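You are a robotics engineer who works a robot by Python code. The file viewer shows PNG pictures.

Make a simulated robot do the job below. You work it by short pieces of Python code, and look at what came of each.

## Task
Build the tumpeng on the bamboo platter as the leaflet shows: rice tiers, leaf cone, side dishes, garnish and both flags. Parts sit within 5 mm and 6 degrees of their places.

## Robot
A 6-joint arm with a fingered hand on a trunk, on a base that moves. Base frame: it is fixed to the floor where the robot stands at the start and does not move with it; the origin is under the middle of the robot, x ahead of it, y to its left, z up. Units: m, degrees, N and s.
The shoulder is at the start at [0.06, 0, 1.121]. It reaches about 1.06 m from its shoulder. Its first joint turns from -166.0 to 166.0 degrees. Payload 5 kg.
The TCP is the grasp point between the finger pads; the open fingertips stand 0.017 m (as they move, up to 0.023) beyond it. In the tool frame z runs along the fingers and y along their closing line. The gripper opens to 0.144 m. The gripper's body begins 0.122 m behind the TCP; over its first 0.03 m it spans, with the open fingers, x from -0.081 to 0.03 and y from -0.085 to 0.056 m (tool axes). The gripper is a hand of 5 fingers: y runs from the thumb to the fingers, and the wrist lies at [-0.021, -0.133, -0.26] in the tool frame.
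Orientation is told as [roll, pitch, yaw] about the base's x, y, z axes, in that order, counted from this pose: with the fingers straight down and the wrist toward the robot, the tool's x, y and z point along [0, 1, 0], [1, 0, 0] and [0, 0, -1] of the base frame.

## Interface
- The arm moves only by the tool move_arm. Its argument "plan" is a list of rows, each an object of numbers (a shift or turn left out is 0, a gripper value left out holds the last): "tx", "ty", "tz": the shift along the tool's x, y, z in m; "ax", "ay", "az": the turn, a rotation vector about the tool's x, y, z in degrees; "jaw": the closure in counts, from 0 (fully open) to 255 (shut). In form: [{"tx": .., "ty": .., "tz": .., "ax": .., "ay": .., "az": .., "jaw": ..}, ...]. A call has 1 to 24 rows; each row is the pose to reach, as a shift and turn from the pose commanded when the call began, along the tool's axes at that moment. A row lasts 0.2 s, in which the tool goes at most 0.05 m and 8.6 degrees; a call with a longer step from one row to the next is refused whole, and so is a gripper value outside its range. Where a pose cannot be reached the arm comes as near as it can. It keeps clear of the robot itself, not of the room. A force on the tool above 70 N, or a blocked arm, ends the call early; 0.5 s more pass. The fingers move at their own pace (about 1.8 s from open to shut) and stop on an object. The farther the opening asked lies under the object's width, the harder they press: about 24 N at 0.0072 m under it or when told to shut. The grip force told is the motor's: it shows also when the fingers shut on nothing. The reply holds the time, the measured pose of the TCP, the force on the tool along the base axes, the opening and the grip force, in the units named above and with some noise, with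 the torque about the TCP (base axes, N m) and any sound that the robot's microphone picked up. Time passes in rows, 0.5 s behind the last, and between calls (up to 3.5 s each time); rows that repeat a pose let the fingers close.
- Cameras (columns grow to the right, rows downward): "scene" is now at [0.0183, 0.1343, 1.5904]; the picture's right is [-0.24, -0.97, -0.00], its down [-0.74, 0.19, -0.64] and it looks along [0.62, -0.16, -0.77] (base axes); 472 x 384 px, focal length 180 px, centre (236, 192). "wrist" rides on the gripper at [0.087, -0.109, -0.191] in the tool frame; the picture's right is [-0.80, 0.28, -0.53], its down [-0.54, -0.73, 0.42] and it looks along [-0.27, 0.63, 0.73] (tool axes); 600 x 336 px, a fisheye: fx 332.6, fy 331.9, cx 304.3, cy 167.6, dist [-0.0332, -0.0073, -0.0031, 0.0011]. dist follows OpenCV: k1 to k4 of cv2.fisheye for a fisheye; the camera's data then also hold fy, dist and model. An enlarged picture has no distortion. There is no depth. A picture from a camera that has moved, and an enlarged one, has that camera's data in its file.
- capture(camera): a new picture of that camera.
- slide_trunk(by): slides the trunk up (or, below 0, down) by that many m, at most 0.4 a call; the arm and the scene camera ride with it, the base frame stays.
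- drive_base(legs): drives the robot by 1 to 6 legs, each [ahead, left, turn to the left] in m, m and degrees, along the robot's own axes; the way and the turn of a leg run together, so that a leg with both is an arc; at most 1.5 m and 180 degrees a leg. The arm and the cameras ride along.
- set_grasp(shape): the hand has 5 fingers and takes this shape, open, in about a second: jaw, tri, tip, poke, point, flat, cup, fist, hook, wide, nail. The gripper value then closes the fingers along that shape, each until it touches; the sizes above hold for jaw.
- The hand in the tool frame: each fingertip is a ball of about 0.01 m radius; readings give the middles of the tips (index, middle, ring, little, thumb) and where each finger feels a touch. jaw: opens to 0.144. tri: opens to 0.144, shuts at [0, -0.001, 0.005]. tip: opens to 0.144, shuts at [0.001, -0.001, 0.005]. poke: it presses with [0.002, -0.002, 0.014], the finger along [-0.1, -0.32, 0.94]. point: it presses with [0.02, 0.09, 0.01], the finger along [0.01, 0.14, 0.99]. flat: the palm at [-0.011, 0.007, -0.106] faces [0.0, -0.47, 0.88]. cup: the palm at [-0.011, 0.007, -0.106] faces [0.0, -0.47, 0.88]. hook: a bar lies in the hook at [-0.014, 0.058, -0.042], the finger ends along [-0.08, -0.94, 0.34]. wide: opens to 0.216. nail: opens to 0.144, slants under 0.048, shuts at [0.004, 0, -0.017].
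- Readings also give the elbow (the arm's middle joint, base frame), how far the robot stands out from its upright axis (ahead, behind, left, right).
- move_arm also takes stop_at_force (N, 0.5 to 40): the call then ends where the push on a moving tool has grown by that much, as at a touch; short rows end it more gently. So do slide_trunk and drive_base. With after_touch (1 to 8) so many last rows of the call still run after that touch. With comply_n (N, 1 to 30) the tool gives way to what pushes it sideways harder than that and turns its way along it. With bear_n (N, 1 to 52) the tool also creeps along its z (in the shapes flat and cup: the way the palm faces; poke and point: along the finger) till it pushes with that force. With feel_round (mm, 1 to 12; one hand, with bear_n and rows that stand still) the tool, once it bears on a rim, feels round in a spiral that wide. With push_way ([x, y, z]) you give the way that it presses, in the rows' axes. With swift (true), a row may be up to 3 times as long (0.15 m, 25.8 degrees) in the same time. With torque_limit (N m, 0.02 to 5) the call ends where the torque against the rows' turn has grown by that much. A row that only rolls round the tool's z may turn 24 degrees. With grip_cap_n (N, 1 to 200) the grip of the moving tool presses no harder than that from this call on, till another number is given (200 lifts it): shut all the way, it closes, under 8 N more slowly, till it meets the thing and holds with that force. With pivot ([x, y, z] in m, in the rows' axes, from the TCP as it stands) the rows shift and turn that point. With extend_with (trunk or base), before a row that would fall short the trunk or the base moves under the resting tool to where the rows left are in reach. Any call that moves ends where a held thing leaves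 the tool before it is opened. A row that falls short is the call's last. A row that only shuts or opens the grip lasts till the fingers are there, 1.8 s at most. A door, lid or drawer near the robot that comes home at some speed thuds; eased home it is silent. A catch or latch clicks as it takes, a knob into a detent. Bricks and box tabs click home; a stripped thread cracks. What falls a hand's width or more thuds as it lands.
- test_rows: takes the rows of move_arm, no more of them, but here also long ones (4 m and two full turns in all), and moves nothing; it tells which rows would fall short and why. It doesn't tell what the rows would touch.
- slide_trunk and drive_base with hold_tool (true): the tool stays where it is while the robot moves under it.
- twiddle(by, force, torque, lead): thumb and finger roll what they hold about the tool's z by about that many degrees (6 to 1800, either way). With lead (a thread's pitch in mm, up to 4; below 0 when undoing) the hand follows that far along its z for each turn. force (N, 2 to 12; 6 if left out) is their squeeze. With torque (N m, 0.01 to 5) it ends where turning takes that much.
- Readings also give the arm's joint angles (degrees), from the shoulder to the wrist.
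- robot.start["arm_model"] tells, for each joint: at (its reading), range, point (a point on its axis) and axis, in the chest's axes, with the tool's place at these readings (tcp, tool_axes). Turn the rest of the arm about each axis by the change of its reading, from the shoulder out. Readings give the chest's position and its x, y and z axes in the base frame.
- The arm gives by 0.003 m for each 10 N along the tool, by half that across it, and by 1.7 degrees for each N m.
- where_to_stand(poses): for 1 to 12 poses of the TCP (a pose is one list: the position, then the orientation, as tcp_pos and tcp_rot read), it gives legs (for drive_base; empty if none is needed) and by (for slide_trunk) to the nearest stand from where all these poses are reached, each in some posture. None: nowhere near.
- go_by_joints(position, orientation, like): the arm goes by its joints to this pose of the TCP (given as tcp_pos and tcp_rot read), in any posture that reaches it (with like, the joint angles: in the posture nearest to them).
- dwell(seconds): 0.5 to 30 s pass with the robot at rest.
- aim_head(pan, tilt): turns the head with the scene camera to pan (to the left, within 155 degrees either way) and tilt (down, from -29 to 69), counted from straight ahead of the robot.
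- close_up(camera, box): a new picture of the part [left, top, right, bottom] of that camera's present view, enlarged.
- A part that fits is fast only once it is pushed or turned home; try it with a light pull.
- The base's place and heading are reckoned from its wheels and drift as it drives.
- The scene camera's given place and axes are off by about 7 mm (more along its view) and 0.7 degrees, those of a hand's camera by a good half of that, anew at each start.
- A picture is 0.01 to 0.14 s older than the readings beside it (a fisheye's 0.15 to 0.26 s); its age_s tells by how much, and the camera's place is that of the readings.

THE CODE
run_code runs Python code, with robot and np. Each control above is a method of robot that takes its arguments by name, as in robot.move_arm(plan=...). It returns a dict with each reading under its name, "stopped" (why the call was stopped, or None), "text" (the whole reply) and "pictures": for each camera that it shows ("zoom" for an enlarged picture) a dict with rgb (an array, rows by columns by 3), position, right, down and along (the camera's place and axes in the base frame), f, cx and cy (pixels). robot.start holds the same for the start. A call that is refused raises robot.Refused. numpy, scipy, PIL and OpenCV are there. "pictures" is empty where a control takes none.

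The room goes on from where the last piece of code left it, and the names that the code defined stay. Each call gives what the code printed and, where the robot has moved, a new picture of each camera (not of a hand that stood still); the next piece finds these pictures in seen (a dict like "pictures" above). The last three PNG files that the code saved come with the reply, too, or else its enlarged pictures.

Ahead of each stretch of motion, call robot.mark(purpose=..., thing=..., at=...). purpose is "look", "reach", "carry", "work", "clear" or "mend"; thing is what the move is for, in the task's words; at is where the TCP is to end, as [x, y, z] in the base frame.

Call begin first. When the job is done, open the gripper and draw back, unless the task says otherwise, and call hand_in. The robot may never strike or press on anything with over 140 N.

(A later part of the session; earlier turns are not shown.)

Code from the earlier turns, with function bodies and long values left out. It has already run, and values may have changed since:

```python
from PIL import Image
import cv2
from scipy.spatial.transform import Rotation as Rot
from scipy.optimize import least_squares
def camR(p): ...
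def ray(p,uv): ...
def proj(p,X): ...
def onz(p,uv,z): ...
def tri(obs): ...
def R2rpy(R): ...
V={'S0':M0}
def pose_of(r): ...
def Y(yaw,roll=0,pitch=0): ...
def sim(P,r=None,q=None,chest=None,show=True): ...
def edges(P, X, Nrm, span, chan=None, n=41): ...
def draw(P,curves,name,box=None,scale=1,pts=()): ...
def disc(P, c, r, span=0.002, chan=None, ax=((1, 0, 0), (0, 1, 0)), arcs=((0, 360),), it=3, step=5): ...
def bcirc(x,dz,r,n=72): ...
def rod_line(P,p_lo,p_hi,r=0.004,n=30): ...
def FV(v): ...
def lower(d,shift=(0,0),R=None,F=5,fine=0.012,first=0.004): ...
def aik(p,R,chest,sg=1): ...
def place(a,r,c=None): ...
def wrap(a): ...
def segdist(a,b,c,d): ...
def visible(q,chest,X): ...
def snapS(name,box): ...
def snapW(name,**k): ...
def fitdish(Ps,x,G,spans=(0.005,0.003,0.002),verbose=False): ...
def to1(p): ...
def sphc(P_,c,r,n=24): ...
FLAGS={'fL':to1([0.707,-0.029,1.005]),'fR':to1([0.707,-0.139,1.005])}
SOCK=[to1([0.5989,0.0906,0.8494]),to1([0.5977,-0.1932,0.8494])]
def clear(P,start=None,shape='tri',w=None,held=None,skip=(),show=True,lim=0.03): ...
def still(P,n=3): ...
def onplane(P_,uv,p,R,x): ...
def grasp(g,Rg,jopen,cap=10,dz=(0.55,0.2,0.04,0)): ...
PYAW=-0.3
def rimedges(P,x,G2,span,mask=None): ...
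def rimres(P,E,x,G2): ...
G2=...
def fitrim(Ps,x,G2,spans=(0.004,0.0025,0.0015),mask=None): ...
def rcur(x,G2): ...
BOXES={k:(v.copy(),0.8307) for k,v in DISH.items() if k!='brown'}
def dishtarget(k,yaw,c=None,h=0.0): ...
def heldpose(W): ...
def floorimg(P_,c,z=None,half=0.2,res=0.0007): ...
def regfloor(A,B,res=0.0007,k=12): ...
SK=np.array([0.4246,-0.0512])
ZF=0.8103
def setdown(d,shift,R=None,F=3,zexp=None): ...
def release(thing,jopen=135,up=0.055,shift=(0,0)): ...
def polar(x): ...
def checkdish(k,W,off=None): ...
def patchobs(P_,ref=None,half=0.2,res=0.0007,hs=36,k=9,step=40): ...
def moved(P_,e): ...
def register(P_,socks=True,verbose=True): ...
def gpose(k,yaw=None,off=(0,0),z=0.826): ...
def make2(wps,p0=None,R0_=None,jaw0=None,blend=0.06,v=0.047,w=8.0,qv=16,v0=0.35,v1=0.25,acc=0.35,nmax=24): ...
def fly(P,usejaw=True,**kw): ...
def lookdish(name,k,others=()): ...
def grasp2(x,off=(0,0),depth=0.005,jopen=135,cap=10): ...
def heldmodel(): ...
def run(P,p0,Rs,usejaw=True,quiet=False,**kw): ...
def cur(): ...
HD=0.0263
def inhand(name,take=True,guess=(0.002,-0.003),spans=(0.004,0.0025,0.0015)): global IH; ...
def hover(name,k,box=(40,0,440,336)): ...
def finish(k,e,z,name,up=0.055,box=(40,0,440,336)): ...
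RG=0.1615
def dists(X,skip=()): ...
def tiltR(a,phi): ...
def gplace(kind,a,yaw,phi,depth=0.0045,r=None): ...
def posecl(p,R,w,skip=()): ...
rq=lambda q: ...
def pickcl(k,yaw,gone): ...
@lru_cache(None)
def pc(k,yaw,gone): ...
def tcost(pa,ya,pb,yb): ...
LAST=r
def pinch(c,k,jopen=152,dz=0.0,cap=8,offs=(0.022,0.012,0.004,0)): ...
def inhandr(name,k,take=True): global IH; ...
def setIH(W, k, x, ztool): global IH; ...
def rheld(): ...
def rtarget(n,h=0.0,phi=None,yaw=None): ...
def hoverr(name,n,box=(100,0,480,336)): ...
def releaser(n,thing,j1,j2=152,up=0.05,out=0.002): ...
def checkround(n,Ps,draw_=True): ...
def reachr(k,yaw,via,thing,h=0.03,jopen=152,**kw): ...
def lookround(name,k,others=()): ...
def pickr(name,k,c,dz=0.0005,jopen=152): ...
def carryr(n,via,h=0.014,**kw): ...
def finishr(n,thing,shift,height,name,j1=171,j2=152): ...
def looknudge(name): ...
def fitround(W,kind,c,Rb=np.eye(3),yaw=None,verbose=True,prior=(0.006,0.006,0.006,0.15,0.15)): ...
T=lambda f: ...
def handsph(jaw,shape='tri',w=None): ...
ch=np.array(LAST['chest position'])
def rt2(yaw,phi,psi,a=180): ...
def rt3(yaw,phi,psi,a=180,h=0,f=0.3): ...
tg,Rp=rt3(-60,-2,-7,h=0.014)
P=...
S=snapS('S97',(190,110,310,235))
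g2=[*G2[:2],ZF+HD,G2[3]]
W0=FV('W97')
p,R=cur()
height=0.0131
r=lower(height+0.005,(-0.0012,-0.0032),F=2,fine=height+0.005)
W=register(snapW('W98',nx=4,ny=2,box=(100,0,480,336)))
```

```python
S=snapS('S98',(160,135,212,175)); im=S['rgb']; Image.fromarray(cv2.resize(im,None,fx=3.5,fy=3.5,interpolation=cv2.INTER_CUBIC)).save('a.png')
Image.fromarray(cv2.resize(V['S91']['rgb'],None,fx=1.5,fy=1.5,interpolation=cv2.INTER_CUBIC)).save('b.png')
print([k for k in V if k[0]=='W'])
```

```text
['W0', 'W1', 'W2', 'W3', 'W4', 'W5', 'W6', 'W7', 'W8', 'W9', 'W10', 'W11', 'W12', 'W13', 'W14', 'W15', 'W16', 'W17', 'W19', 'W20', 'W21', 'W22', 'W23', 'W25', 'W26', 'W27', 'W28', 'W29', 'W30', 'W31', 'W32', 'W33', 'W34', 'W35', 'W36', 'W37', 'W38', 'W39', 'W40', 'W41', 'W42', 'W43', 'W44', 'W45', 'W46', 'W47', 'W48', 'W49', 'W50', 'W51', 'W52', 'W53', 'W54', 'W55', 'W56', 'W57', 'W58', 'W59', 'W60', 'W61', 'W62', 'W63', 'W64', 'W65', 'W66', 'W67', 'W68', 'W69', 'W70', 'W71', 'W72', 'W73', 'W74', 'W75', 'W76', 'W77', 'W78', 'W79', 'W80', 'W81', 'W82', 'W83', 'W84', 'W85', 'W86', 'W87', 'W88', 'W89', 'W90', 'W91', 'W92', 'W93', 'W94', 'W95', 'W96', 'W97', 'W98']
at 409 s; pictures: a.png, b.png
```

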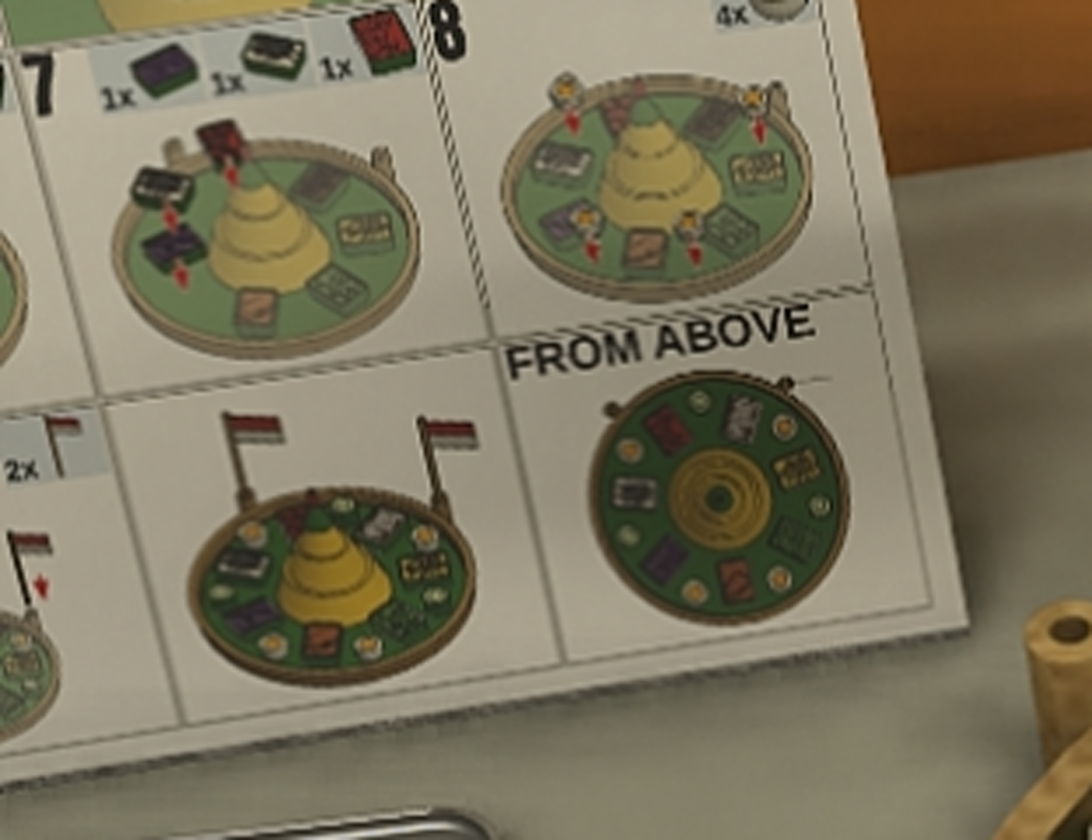

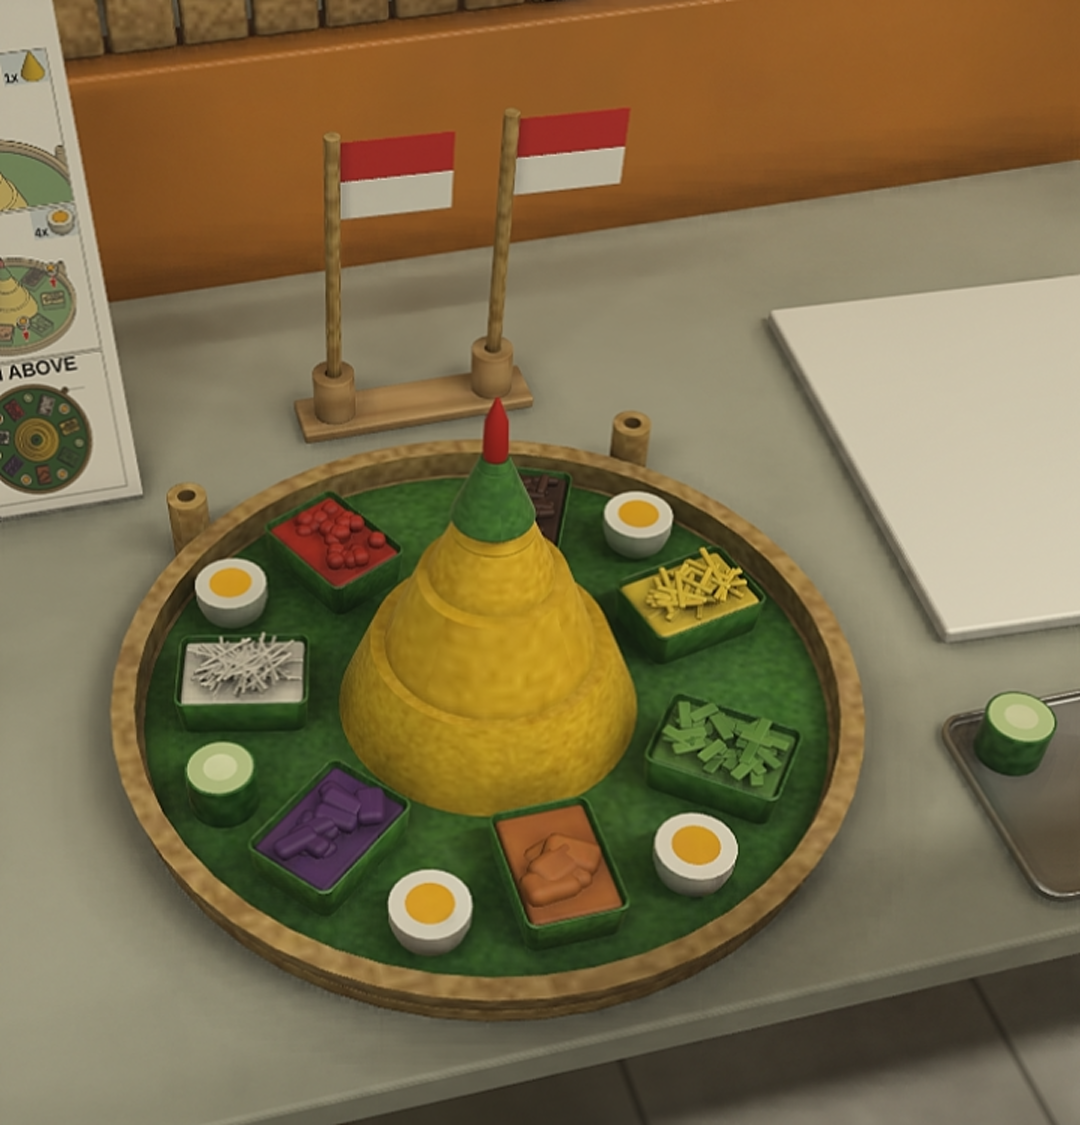

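```python
S91=register(FV('S91')); W98=W; W97=register(FV('W97'))
pts={'topL':((332,136),(618,115)),'topR':((512,112),(1057,72)),'sL':((334,375),(418,603)),'sR':((493,349),(724,486)),'cL':((456,131),(929,114)),'cR':((630,108),(1208,79)),'bL':((452,208),(808,288)),'bR':((621,184),(1075,220)),
 'st1':((295,402),(292,622)),'st2':((306,438),(358,737)),'st3':((534,398),(767,550))}
FP={}
for k,(a,b) in pts.items():
    X,e=tri([(S91,np.array(a)/1.5),(W98,np.array(b,float))]); FP[k]=X; print(k,X.round(4),e)
for k in('topL','topR'):
    c,rr,m=disc(W98,FP[k],0.005,0.002,it=4); print(k,c.round(4),rr,m)
for k in('sL','sR'):
    c,rr,m=disc(W98,FP[k],0.0135,0.003,it=4,arcs=((90,270),)); print(k,c.round(4),rr,m)
for k,s in(('topL','sL'),('topR','sR')):
    for Pv in(W98,W97,S91):
        a,b=FP[s],FP[k]
        for t0,t1 in((0.05,0.35),(0.4,0.7)):
            try: N,o_,rr=rod_line(Pv,a+(b-a)*t0,a+(b-a)*t1,r=0.0046); print(k,Pv['cam'],N.round(2),'off %.1f r %.2f'%(o_*1e3,rr*1e3))
            except Exception as e: print('err')
print(SOCK, ZF)
```

```text
reg: patches 13 sockets 1 shift [ 0.4  0.3 -0. ] [-0.02  0.03 -0.01] mad 0.10
reg: patches 0 sockets 1 shift [-1.1  2.1  0.2] [ 0.07  0.05 -0.  ] mad 0.05
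topL [ 0.704  -0.031   1.0064] [np.float64(0.6), np.float64(0.6)]
topR [ 0.7044 -0.1409  1.0061] [np.float64(0.6), np.float64(0.6)]
sL [ 0.7047 -0.0249  0.8372] [np.float64(0.4), np.float64(0.4)]
sR [ 0.7043 -0.1347  0.8382] [np.float64(0.3), np.float64(0.3)]
cL [ 0.7044 -0.1064  0.9987] [np.float64(0.7), np.float64(0.7)]
cR [ 0.7041 -0.2156  0.9989] [np.float64(0.4), np.float64(0.4)]
bL [ 0.7037 -0.1044  0.9489] [np.float64(0.3), np.float64(0.3)]
bR [ 0.7041 -0.2147  0.9486] [np.float64(0.2), np.float64(0.2)]
st1 [ 0.7237 -0.0006  0.8056] [np.float64(0.2), np.float64(0.2)]
st2 [ 0.6847 -0.0002  0.8051] [np.float64(0.2), np.float64(0.2)]
st3 [ 0.6858 -0.1595  0.8063] [np.float64(0.5), np.float64(0.5)]
topL [ 0.7033 -0.0308  1.0064] 0.004776510216526096 0.10369641653039299
topR [ 0.7035 -0.1404  1.0061] 0.004988829047802141 0.20460787411070905
sL [ 0.7047 -0.0251  0.8372] 0.013772631509783482 0.13411402114943838
sR [ 0.7041 -0.1342  0.8382] 0.013859869233722507 0.12475313425826337
topL wrist [-0.69 -0.72  0.  ] off 0.6 r 4.00
topL wrist [-0.7  -0.71  0.  ] off 0.8 r 4.47
topL wrist [-0.71 -0.7   0.  ] off 1.3 r 4.48
topL wrist [-0.72 -0.69  0.  ] off 1.2 r 4.53
topL scene [-0.18 -0.98  0.  ] off 1.5 r 3.33
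topL scene [-0.19 -0.98  0.  ] off 1.2 r 2.89
topR wrist [-0.91 -0.42  0.  ] off 0.0 r 5.92
topR wrist [-0.91 -0.42  0.  ] off 0.1 r 5.84
topR wrist [-0.91 -0.41  0.  ] off 1.1 r 4.99
topR wrist [-0.91 -0.41  0.  ] off 2.0 r 4.12
topR scene [-0.3  -0.95  0.  ] off 1.6 r 3.31
topR scene [-0.3  -0.95  0.  ] off 1.7 r 3.35
[array([0.5948, 0.0895, 0.8494]), array([ 0.5934, -0.1943,  0.8494])] 0.8103
at 409 s; pictures: none, as the robot has not moved
```

```python
FLAGS['fL']=np.array([0.7036,-0.0309,1.0064]); FLAGS['fR']=np.array([0.7039,-0.1406,1.0062])
STD={'fL':np.array([0.7047,-0.0250,0.8375]),'fR':np.array([0.7042,-0.1345,0.8378])}
_dists=dists
def dists(X,skip=()):
    o=_dists(X,skip)
    def out2(h,v): return np.where((h<0)&(v<0),np.maximum(h,v),np.hypot(np.maximum(h,0),np.maximum(v,0)))
    for k,c in FLAGS.items():
        if k in o: o[k]=np.minimum(out2(np.linalg.norm(X[:,:2]-c[:2],axis=1)-0.005,X[:,2]-c[2]),out2(out2(np.abs(X[:,0]-c[0]),np.abs(X[:,1]-c[1]+0.038)-0.038),np.abs(X[:,2]-c[2]+0.032)-0.026))
    o['wall']=0.90-X[:,0]
    return o
def flagpose(k,yaw=0,down=0.030):
    u=FLAGS[k]-STD[k]; u/=np.linalg.norm(u); T=Rot.from_rotvec(np.cross([0,0,1.],u)).as_matrix(); Rg=T@Y(yaw)
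    return FLAGS[k]-u*down-Rg@[0.0003,0.0,0.0045],Rg,u
g,Rg,u=flagpose('fL'); print(g,R2rpy(Rg),u)
p0,Rs=cur()
P=make2([(p0+[0.005,0,0.06],None,175),(np.array([0.64,-0.04,1.055]),Y(-25),195),(g+u*0.075,Rg,195),(g+u*0.03,Rg,195),(g,Rg,195)],blend=0.04); Q=sim(P); print(len(P),Q.round().astype(int)); b=clear(P,shape='tip',lim=0.06)
for s in SOCK:
    for z in(1.03,0.98): print(aik(np.r_[s[:2],z],Y(0),ch).round())
print(aik(g+[0,-0.11,0.07],Y(0),ch).round())
# the wall behind the table
for uv in((400,45),(800,20),(400,262),(800,205)): print(onz(S91,np.array(uv)/1.5,0.80))
```

```text
[ 0.7038 -0.0303  0.9809] [ 2.0002 -0.3728 -0.0065] [-0.0065 -0.0349  0.9994]
rows 13 min [ -2.  31.   0.  42. -49.  55. -24.] max [ 5. 45.  0. 77. -8. 71. 59.] step [ 2.  5.  0.  8.  7.  5. 12.] end [  5.  45.   0.  51.  -8.  55. -22.] OK
13 [[ -2  34   0  77 -49  65  59]
 [ -2  33   0  76 -49  67  58]
 [ -2  33   0  73 -49  71  53]
 [ -1  32   0  71 -47  70  46]
 [ -1  31   0  69 -45  67  38]
 [ -1  31   0  67 -42  65  30]
 [  0  31   0  65 -38  63  20]
 [  1  32   0  61 -32  61  10]
 [  3  36   0  55 -24  61  -2]
 [  4  41   0  47 -17  64 -15]
 [  5  45   0  42 -12  65 -24]
 [  5  45   0  47 -10  60 -23]
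 [  5  45   0  50  -9  56 -22]
 [  5  45   0  51  -8  55 -22]]
clear: {'rim': (60, 0, [0.002, 0.038, 0.005]), 'brown': (48, 0, [0.002, 0.038, 0.005]), 'red': (52, 0, [0.0, -0.038, 0.004]), 'cB': (52, 0, [0.002, 0.038, 0.005]), 'fL': (12, 12, [0.0, -0.028, 0.004]), 'fR': (50, 12, [-0.061, 0.022, -0.072])}
[ -7.  23.   0.  78. -19.  49.  -3.]
[ -7.  24.   0.  83. -18.  42.   0.]
[ 20.  29.   0.  70.   2.  56. -42.]
[ 20.  30.   0.  75.   6.  48. -43.]
[ 13.  55.   0.  23. -13.  78. -36.]
[[ 1.2087 -0.194   0.8   ]]
[[ 1.1624 -0.5579  0.8   ]]
[[ 0.8775 -0.1125  0.8   ]]
[[ 0.8751 -0.4363  0.8   ]]
at 409 s; pictures: none, as the robot has not moved
```

```python
robot.mark(purpose='reach',thing='flag',at=g.tolist())
P=make2([(p0+[0.005,0,0.06],None,175),(np.array([0.64,-0.04,1.045]),Y(-25),190),(g+u*0.07,Rg,190),(g+u*0.03,Rg,190),(g,Rg,190)],blend=0.04); b=clear(P,shape='tip',lim=0.04)
r=fly(P); print([r['fingertips'][i] for i in(0,1,4)])
W=snapW('W99',nx=3,ny=2,box=(130,100,430,336)); p,R=pose_of(LAST)
draw(W,[np.linspace(STD['fL'],FLAGS['fL'],60),bcirc(np.r_[STD['fL'],0,0],0,0.0138,40),bcirc(np.r_[FLAGS['fL'],0,0],0,0.005,30)],'a.png',box=(0,0,2000,2000),scale=1.1,pts=[p+R@r['fingertips'][i] for i in(0,4)])
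S=snapS('S99',(195,100,290,180)); Image.fromarray(S['rgb']).save('b.png')
```

```text
clear: {'fL': (13, 12, [0.0, -0.029, 0.004])}
stopped: None | t=412.3 tcp_pos=[0.7056, -0.0305, 0.9794] tcp_rot=[2.0, -0.4, 0.0] force=[-0.1, 0.2, -0.4] wrist_torque=[0.02, -0.01, -0.02] width=0.0369 grasp_force=0.0 joint angles=[5.0, 44.9, 0.0, 51.0, -8.1, 54.6, -21.6] chest position=[-0.178, -0.0003, 1.0207]
[[-0.0009, 0.0289, 0.0063], [-0.0136, -0.006, -0.0671], [0.0004, -0.0304, 0.0039]]
at 412 s; pictures: scene, wrist, a.png, b.png
```

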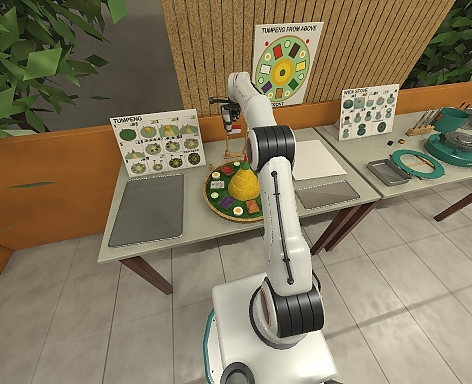

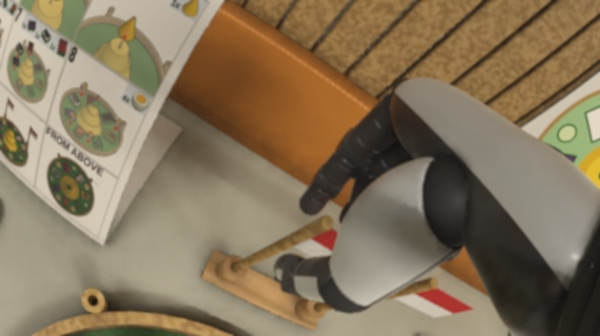

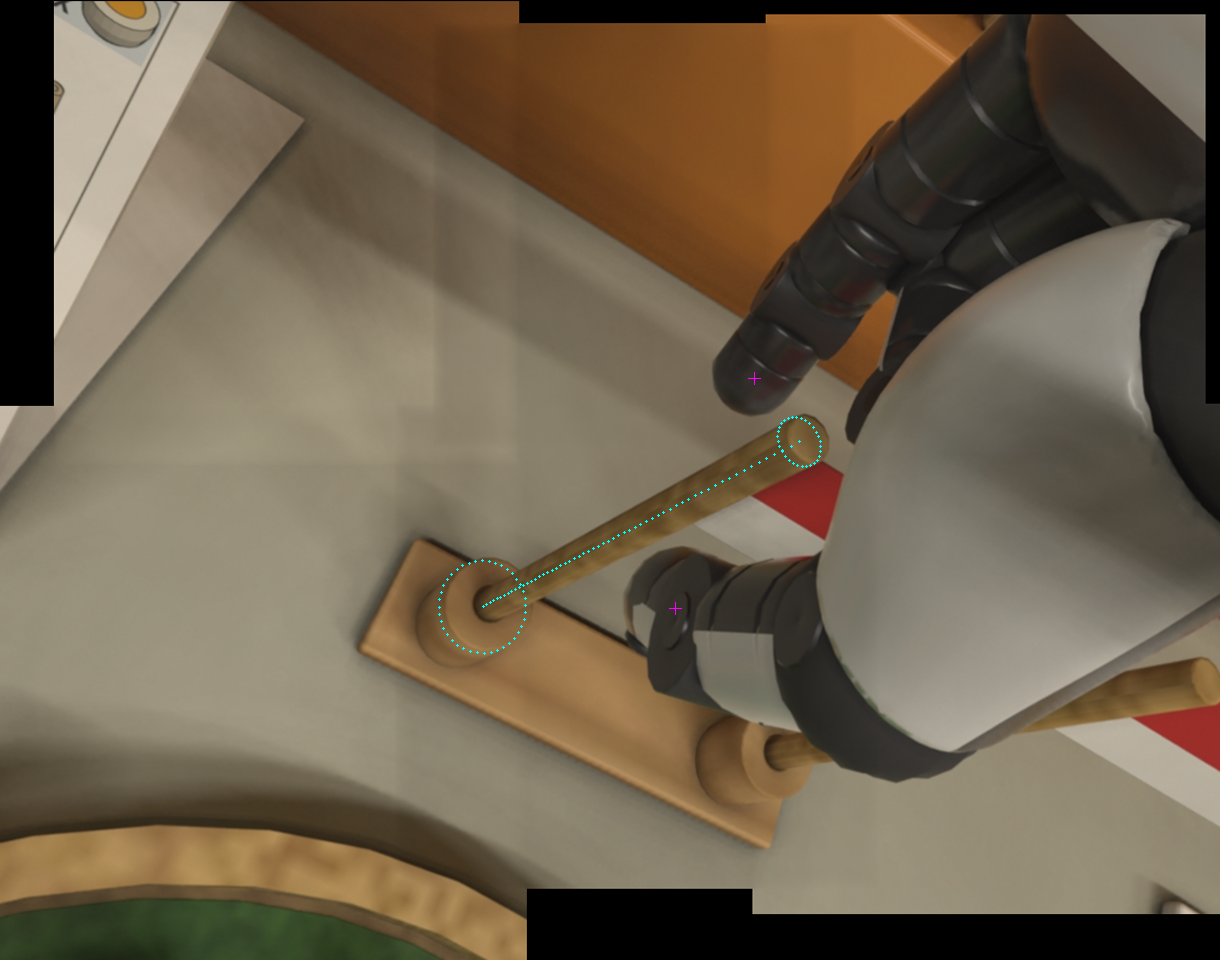

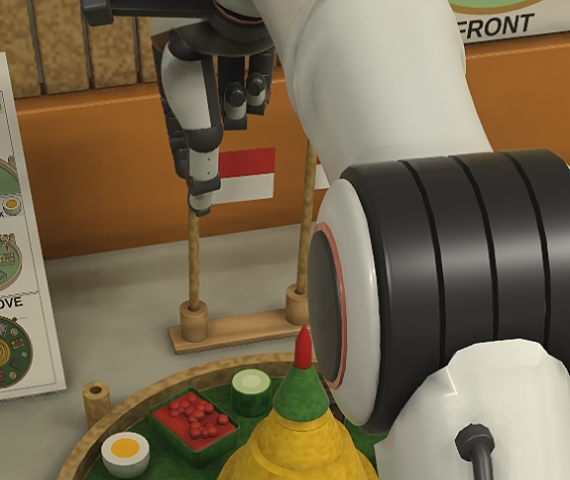

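```python
def poleintool(W,k):
    p,R=pose_of(LAST); c,rr,m=disc(W,FLAGS[k],0.005,0.002,it=5); s,r2,m2=disc(W,STD[k],0.0138,0.003,it=5)
    print('top',c.round(4),round(rr,4),round(m,2),'sock',s.round(4),round(r2,4),round(m2,2))
    a=R.T@(c-p); b=R.T@(s-p); x=a+(b-a)*(0.0045-a[2])/(b[2]-a[2]); print('top in tool',a.round(4),'sock',b.round(4),'at tips',x.round(4))
    return c,s,x
c,s,x=poleintool(W,'fL')
draw(W,[bcirc(np.r_[s,0,0],0,0.0138,40),bcirc(np.r_[c,0,0],0,0.005,30)],'a.png',box=(350,280,820,660),scale=3)
```

```text
top [ 0.7054 -0.0326  1.0064] 0.005 0.08 sock [ 0.7064 -0.0266  0.8375] 0.014 0.14
top in tool [-0.0011 -0.     -0.0271] sock [-0.0011 -0.0002  0.142 ] at tips [-0.0011 -0.      0.0045]
at 412 s; pictures: a.png
```

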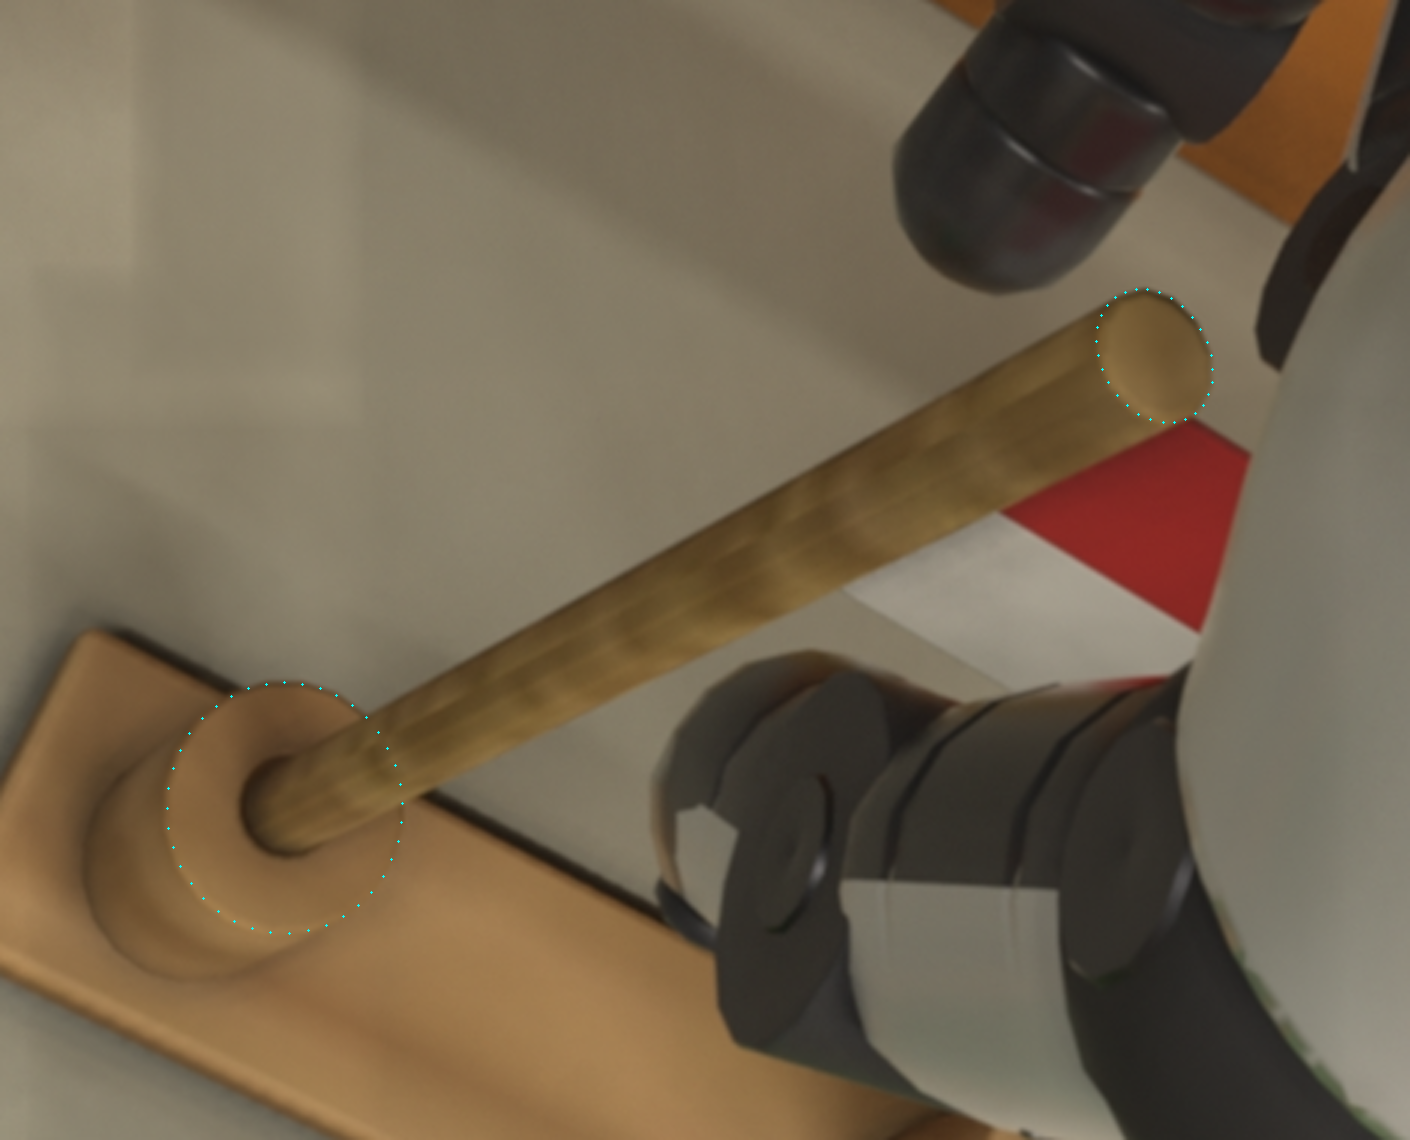

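```python
p0,Rs=cur(); g=p0+Rs@[-0.0012,-0.0008,0]
r=run([(g,Rs,215),(g,Rs,255),(g,Rs,255)],p0,Rs,grip_cap_n=5); print([r['fingertips'][i] for i in(0,1,4)])
W=snapW('W100',nx=3,ny=2,box=(130,100,430,336)); c,s,x=poleintool(W,'fL')
draw(W,[bcirc(np.r_[s,0,0],0,0.0138,40),bcirc(np.r_[c,0,0],0,0.005,30)],'a.png',box=(300,230,900,760),scale=2.2)
```

```text
stopped: None | t=414.6 tcp_pos=[0.7044, -0.0315, 0.9806] tcp_rot=[2.0, -0.4, 0.0] force=[-0.1, -0.3, 0.3] wrist_torque=[0.01, -0.01, -0.01] width=0.0076 grasp_force=5.5 joint angles=[5.1, 44.8, 0.0, 51.2, -8.0, 54.5, -21.8] chest position=[-0.178, -0.0003, 1.0207]
  > touch: [[0.0008, 0.0033, 0.0055], -, -, -, [0.0012, -0.0072, 0.0032]]
[[0.0018, 0.0107, 0.0065], [-0.0126, -0.0043, -0.0774], [-0.0001, -0.0155, 0.0038]]
top [ 0.704  -0.0326  1.0064] 0.0049 0.08 sock [ 0.7056 -0.0266  0.8375] 0.0141 0.17
top in tool [-0.0002 -0.0002 -0.0258] sock [-0.0001  0.0002  0.1432] at tips [-0.0001 -0.0001  0.0045]
at 415 s; pictures: scene, wrist, a.png
```

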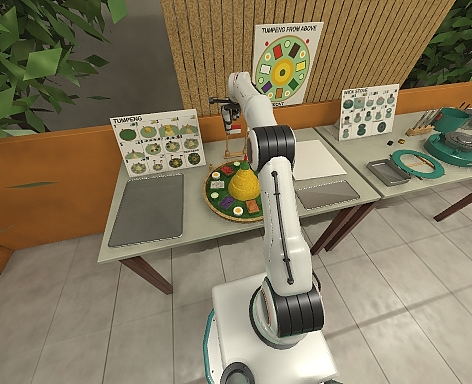

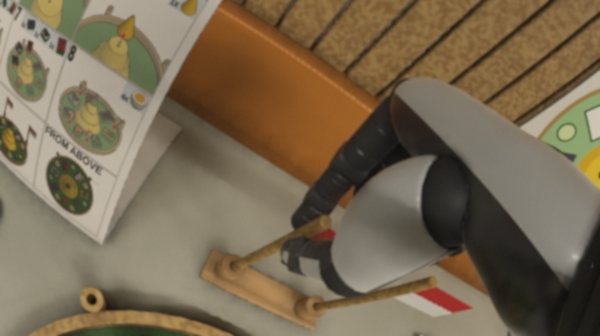

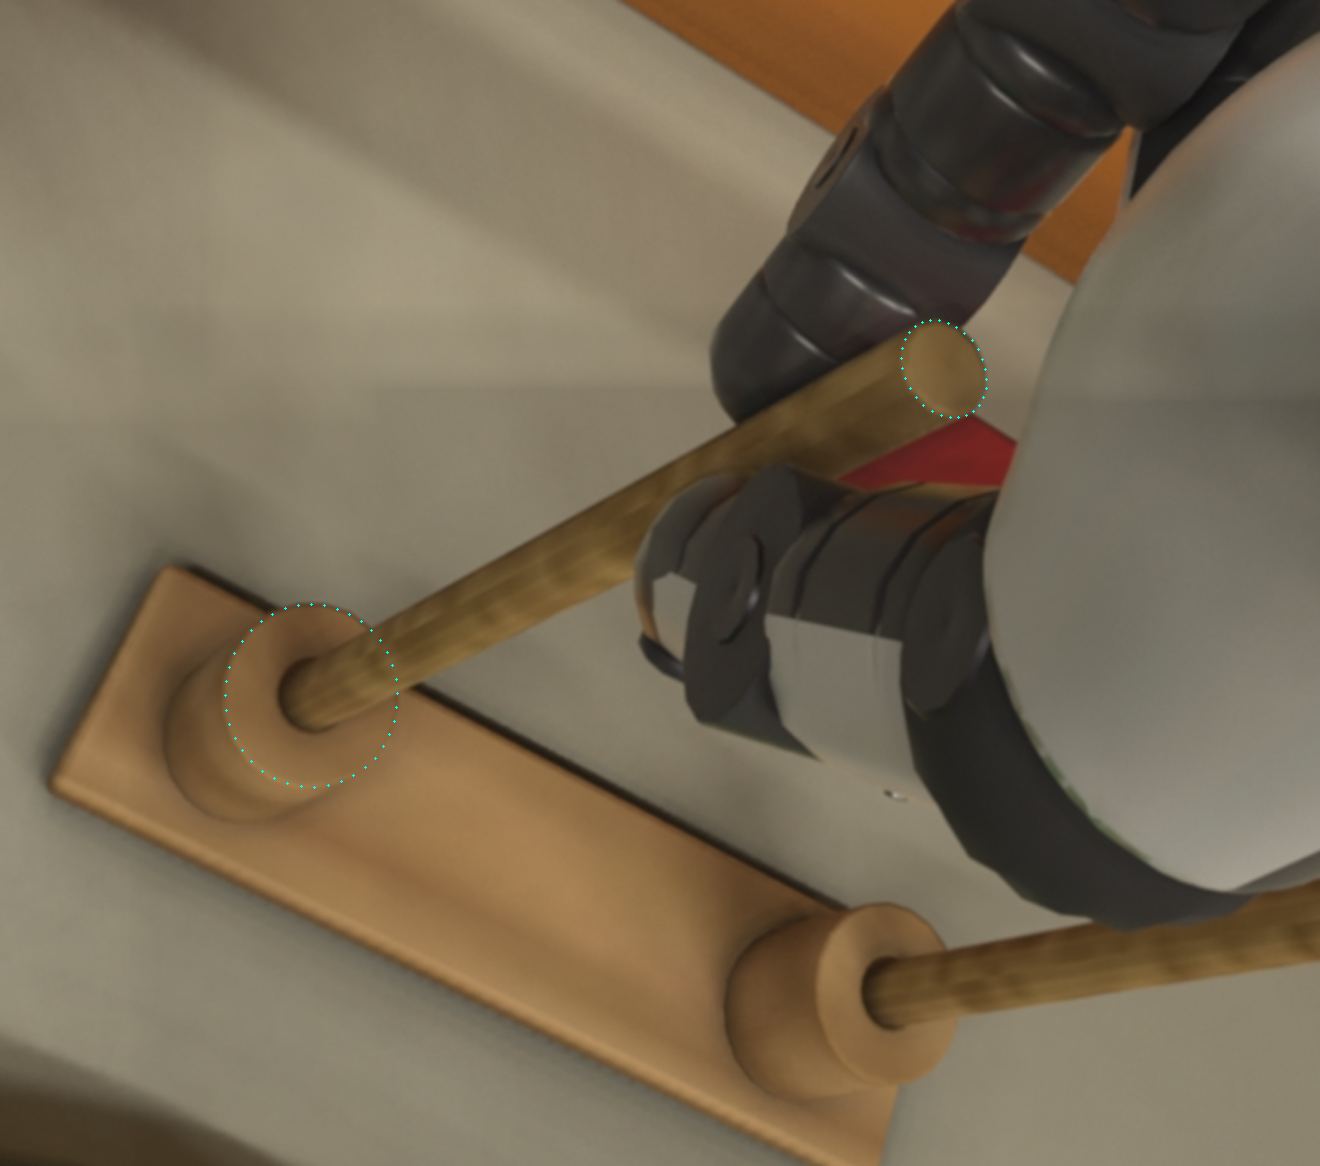

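```python
robot.mark(purpose='carry',thing='flag',at=[float(SOCK[0][0]),float(SOCK[0][1]),0.99])
p0,Rs=cur(); P=[(p0-Rs[:,2]*z,Rs,255) for z in(0.003,0.009,0.018,0.028,0.040,0.052,0.059,0.060,0.060)]; sim(P); r=run(P,p0,Rs,usejaw=False); print([r['fingertips'][i] for i in(0,4)])
W=snapW('W101',nx=3,ny=2,box=(130,100,430,336)); S=snapS('S101',(205,95,275,175))
Image.fromarray(W['rgb']).save('a.png'); Image.fromarray(cv2.resize(S['rgb'],None,fx=2,fy=2,interpolation=cv2.INTER_CUBIC)).save('b.png')
```

```text
rows 9 min [  5.  45.   0.  41. -12.  54. -24.] max [  5.  46.   0.  51.  -8.  66. -22.] step [0. 0. 0. 2. 1. 2. 1.] end [  5.  46.   0.  41. -12.  66. -24.] OK
stopped: None | t=416.5 tcp_pos=[0.7035, -0.0355, 1.0392] tcp_rot=[2.0, -0.4, 0.0] force=[-0.2, -0.2, -0.2] wrist_torque=[-0.01, 0.04, 0.0] width=0.0076 grasp_force=4.7 joint angles=[5.3, 45.8, 0.0, 41.0, -12.0, 65.5, -24.1] chest position=[-0.178, -0.0004, 1.0207]
  > touch: [[0.0021, 0.003, 0.0044], -, -, -, [0.0013, -0.0077, 0.0043]]
[[0.0018, 0.0107, 0.0065], [-0.0001, -0.0155, 0.0038]]
at 417 s; pictures: scene, wrist, a.png, b.png
```

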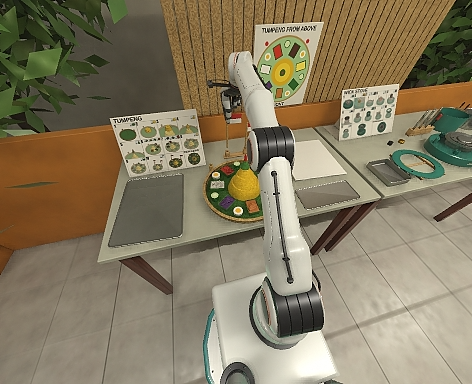

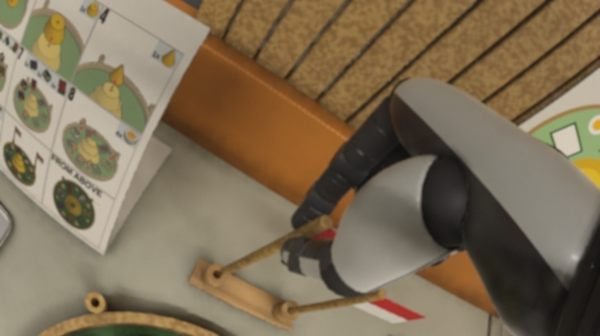

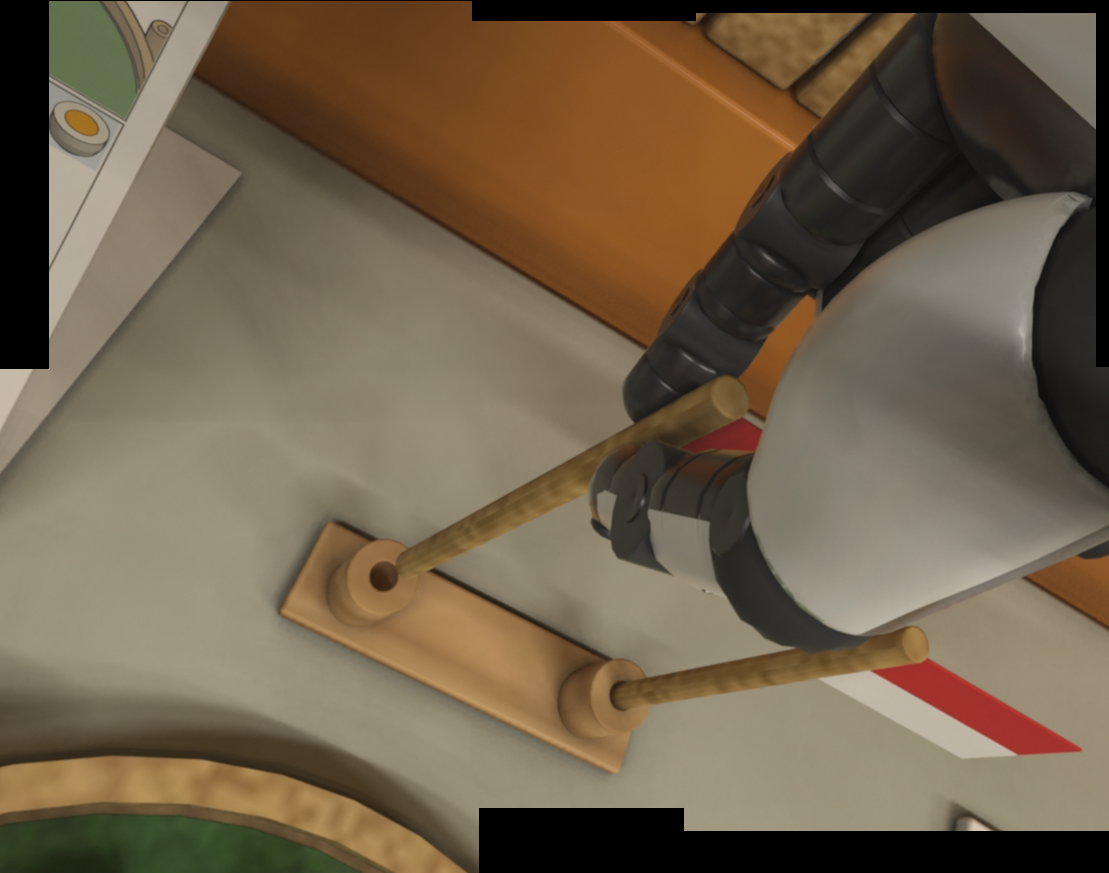

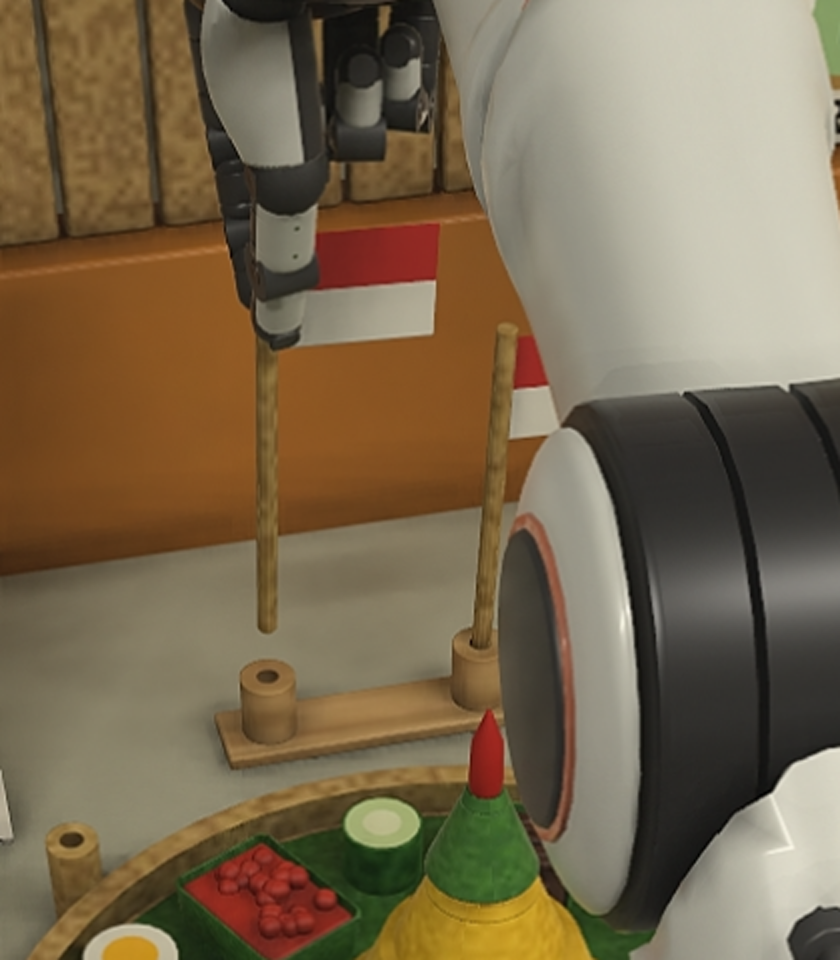

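```python
def polesil(Pv,t,u,r=0.005,Ls=0.03):
    v=t-Pv['position']; v/=np.linalg.norm(v); n=np.cross(u,v); n/=np.linalg.norm(n); m=np.cross(n,u); m*=np.sign(-(m@v))   # m: toward the camera, across the pole
    ss=np.linspace(0.003,Ls,14); X=[t+u*s+sg*n*r for sg in(1,-1) for s in ss]; N=[sg*n for sg in(1,-1) for s in ss]
    dn=-(u-(u@v)*v); dn/=np.linalg.norm(dn)
    for a in np.radians(np.linspace(-70,70,15)):
        X.append(t+r*(np.cos(a)*m+np.sin(a)*n)); q=np.cos(a)*dn+np.sin(a)*n*abs(u@v); N.append(q/np.linalg.norm(q))
    return np.array(X),np.array(N),n,dn
def fittip(Pv,t,u,spans=(0.003,0.002,0.0012,0.0008),chan=None,verbose=True):
    t=t.copy(); u=u.copy()
    for sp in spans:
        X,N,n,dn=polesil(Pv,t,u); uv,g=edges(Pv,X,N,sp,chan); d=ray(Pv,uv); v=np.cross(n,dn)
        Y_=Pv['position']+d*(((X-Pv['position'])@v)/(d@v))[:,None]; e=((Y_-X)*N).sum(1)
        A=np.c_[N@n,N@dn,(N@n)*((X-t)@u),np.ones(len(X))]
        s=least_squares(lambda y:np.r_[A@y-e,y[2]*0.01],np.zeros(4),loss='cauchy',f_scale=0.00015,x_scale=[1e-3,1e-3,0.03,1e-3])
        t=t+s.x[0]*n+s.x[1]*dn; u=u+s.x[2]*n; u/=np.linalg.norm(u)
    if verbose: print(Pv['cam'],'tip fit: dr %.2f mad %.2f'%(s.x[3]*1e3,np.median(np.abs(s.fun))*1e3))
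    return t,u
def polecur(t,u,Pv): return polesil(Pv,t,u)[0]
p,R=pose_of(LAST); u0=-R[:,2]; t0=p+R@[0,0,0.174]
S=register(S)
def pair(ims,name='a.png'):
    h=min(i.shape[0] for i in ims); Image.fromarray(np.hstack([i[:h] for i in ims])).save(name)
def crop(Pv,curves,c,half,out=700):
    uv=proj(Pv,c)[0]; s_=int(half*Pv['f']/((c-Pv['position'])@Pv['along'])); return draw(Pv,curves,None,box=(uv[0]-s_,uv[1]-s_,uv[0]+s_,uv[1]+s_),scale=out/2/s_)
obs=[];ims=[]
for Pv in(W,S):
    s,r2,m2=disc(Pv,STD['fL'],0.0055,0.004,chan=(1,1,0),it=6); print('hole',((s-STD['fL'])*1e3).round(1),r2,m2)
    Pv=moved(Pv,np.r_[STD['fL']-s,0,0,0])
    t,u=fittip(Pv,t0,u0,spans=(0.005,0.003,0.002,0.0012,0.0008)); obs.append((Pv,proj(Pv,t)[0])); ims.append(crop(Pv,[polecur(t,u,Pv),bcirc(np.r_[STD['fL'],0,0],0,0.0055,30)],t,0.035)); print(u-u0)
X,e=tri(obs); print(X,e,'in tool',R.T@(X-p),'W shift',obs[0][0]['position']-W['position']); pair(ims)
```

```text
reg: patches 0 sockets 1 shift [-0.   0.1 -0. ] [0.01 0.01 0.01] mad 0.00
hole [1.  0.2 0. ] 0.005516901233635362 0.06560572805303219
wrist tip fit: dr -0.00 mad 0.08
[-0.003  -0.0037 -0.0002]
hole [1.6 0.  0. ] 0.005429463630805117 0.2879386085737779
scene tip fit: dr -0.26 mad 0.22
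[-0.0039 -0.018  -0.0008]
[ 0.7037 -0.0258  0.8673] [np.float64(0.0), np.float64(0.0)] in tool [ 0.0037 -0.001   0.1721] W shift [-0.001  -0.0002  0.    ]
at 417 s; pictures: a.png
```

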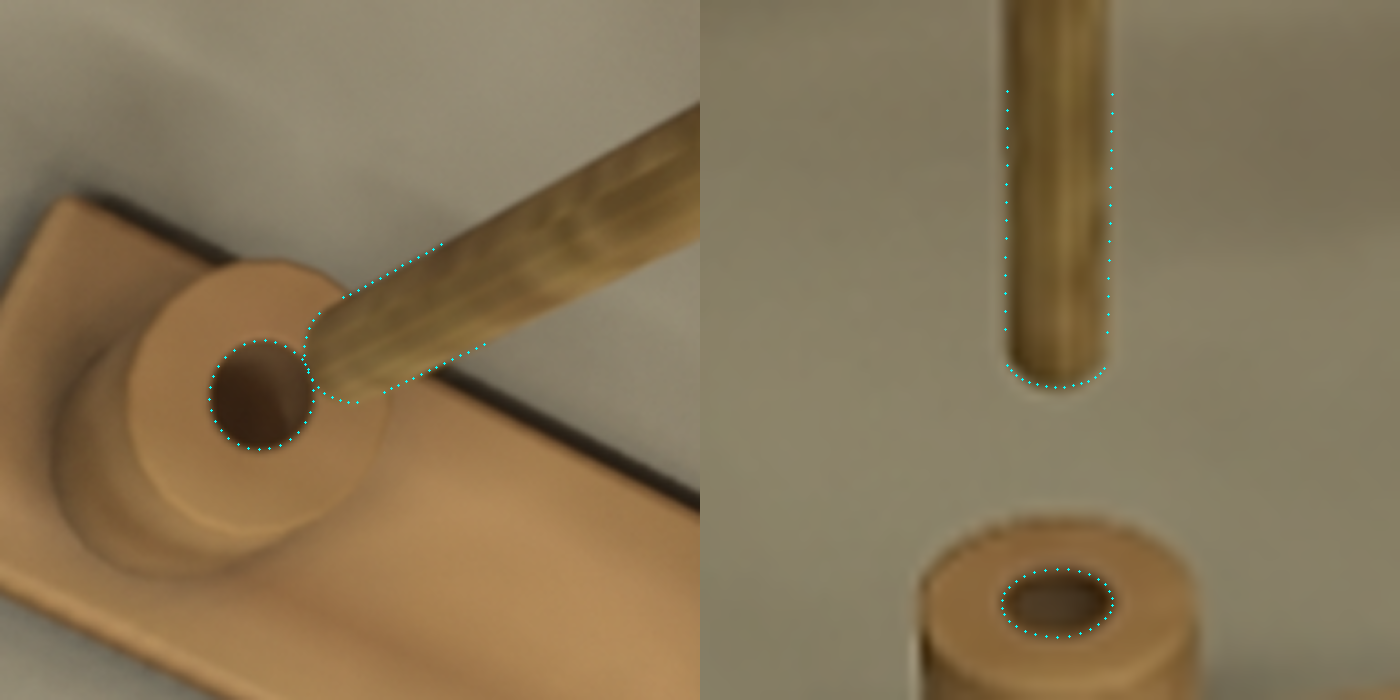

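```python
def clothpts(T,u,hd,w0=0.02,w1=0.072,CL=(0.005,0.030,0.055),CW=0.075):
    d=np.array([np.sin(hd),-np.cos(hd),0]); d=d-(d@u)*u; d/=np.linalg.norm(d); X=[];N=[]
    for z in CL:
        for s in np.linspace(w0,w1,12): X.append(T-u*z+d*s); N.append(u)
    for z in np.linspace(CL[0]+0.004,CL[2]-0.004,10): X.append(T-u*z+d*CW); N.append(d)
    return np.array(X),np.array(N)
def fitcloth(Pv,T,u,hd=0.0,w0=0.02,w1=0.072,free=True):
    x=np.array([hd,0,0.])
    for sp in(0.005,0.003,0.002):
        X,N=clothpts(T+[0,x[1],x[2]],u,x[0],w0,w1); uv,g=edges(Pv,X,N,sp); nn=proj(Pv,X+N*0.001)-proj(Pv,X); tt=np.r_[np.tile(proj(Pv,X[1])-proj(Pv,X[0]),(36,1)),np.tile(proj(Pv,X[-1])-proj(Pv,X[-2]),(10,1))]; nn=tt[:,::-1]*[1,-1]; nn/=np.linalg.norm(nn,axis=1)[:,None]
        s=least_squares(lambda y:np.r_[((proj(Pv,clothpts(T+[0,y[1],y[2]],u,y[0],w0,w1)[0])-uv)*nn).sum(1),y[1:]/(0.003 if free else 0.0002)],x,loss='cauchy',f_scale=0.5,x_scale=[0.02,1e-3,1e-3]); x=s.x
    print('cloth heading %.1f shift'%np.degrees(x[0]),(x[1:]*1e3).round(1),'mad px %.2f'%np.median(np.abs(s.fun))); return x,clothpts(T+[0,x[1],x[2]],u,x[0],w0,w1)[0]
Wc=obs[0][0]; Sc=obs[1][0]; tipw=X
g_=tipw+0.2*u0; c,rr,m=disc(Wc,g_,0.005,0.004,it=6); print(c,rr,m); 
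for i in range(2):
    u=(c-tipw)/np.linalg.norm(c-tipw); g_=tipw+0.2*u; c,rr,m=disc(Wc,g_,0.005,0.002,it=4)
print('top',c,rr,'axis',u,'in tool',R.T@u)
xx,Xc=fitcloth(Sc,c,u,w0=0.028)
uS=(FLAGS['fL']-STD['fL']); uS/=np.linalg.norm(uS); x2,Xc2=fitcloth(S91,FLAGS['fL'],uS)
FH={'tip':camR(Wc).T@(tipw-Wc['position']),'u':camR(Wc).T@u}; print(FH)
pair([crop(Sc,[Xc],c+[0,-0.03,-0.02],0.06),crop(S91,[Xc2],FLAGS['fL']+[0,-0.03,-0.02],0.06)])
```

```text
[ 0.7026 -0.0334  1.0672] 0.004858136172651049 0.09610952541009005
top [ 0.7027 -0.0334  1.0672] 0.004840453321942511 axis [-0.0051 -0.0379  0.9993] in tool [-0.003   0.0019 -1.    ]
cloth heading -0.8 shift [-0.1 -0.6] mad px 0.20
cloth heading -0.2 shift [-0.2  0.7] mad px 0.22
{'tip': array([-0.0918,  0.1203,  0.3618]), 'u': array([ 0.5316, -0.4232, -0.7337])}
at 417 s; pictures: a.png
```

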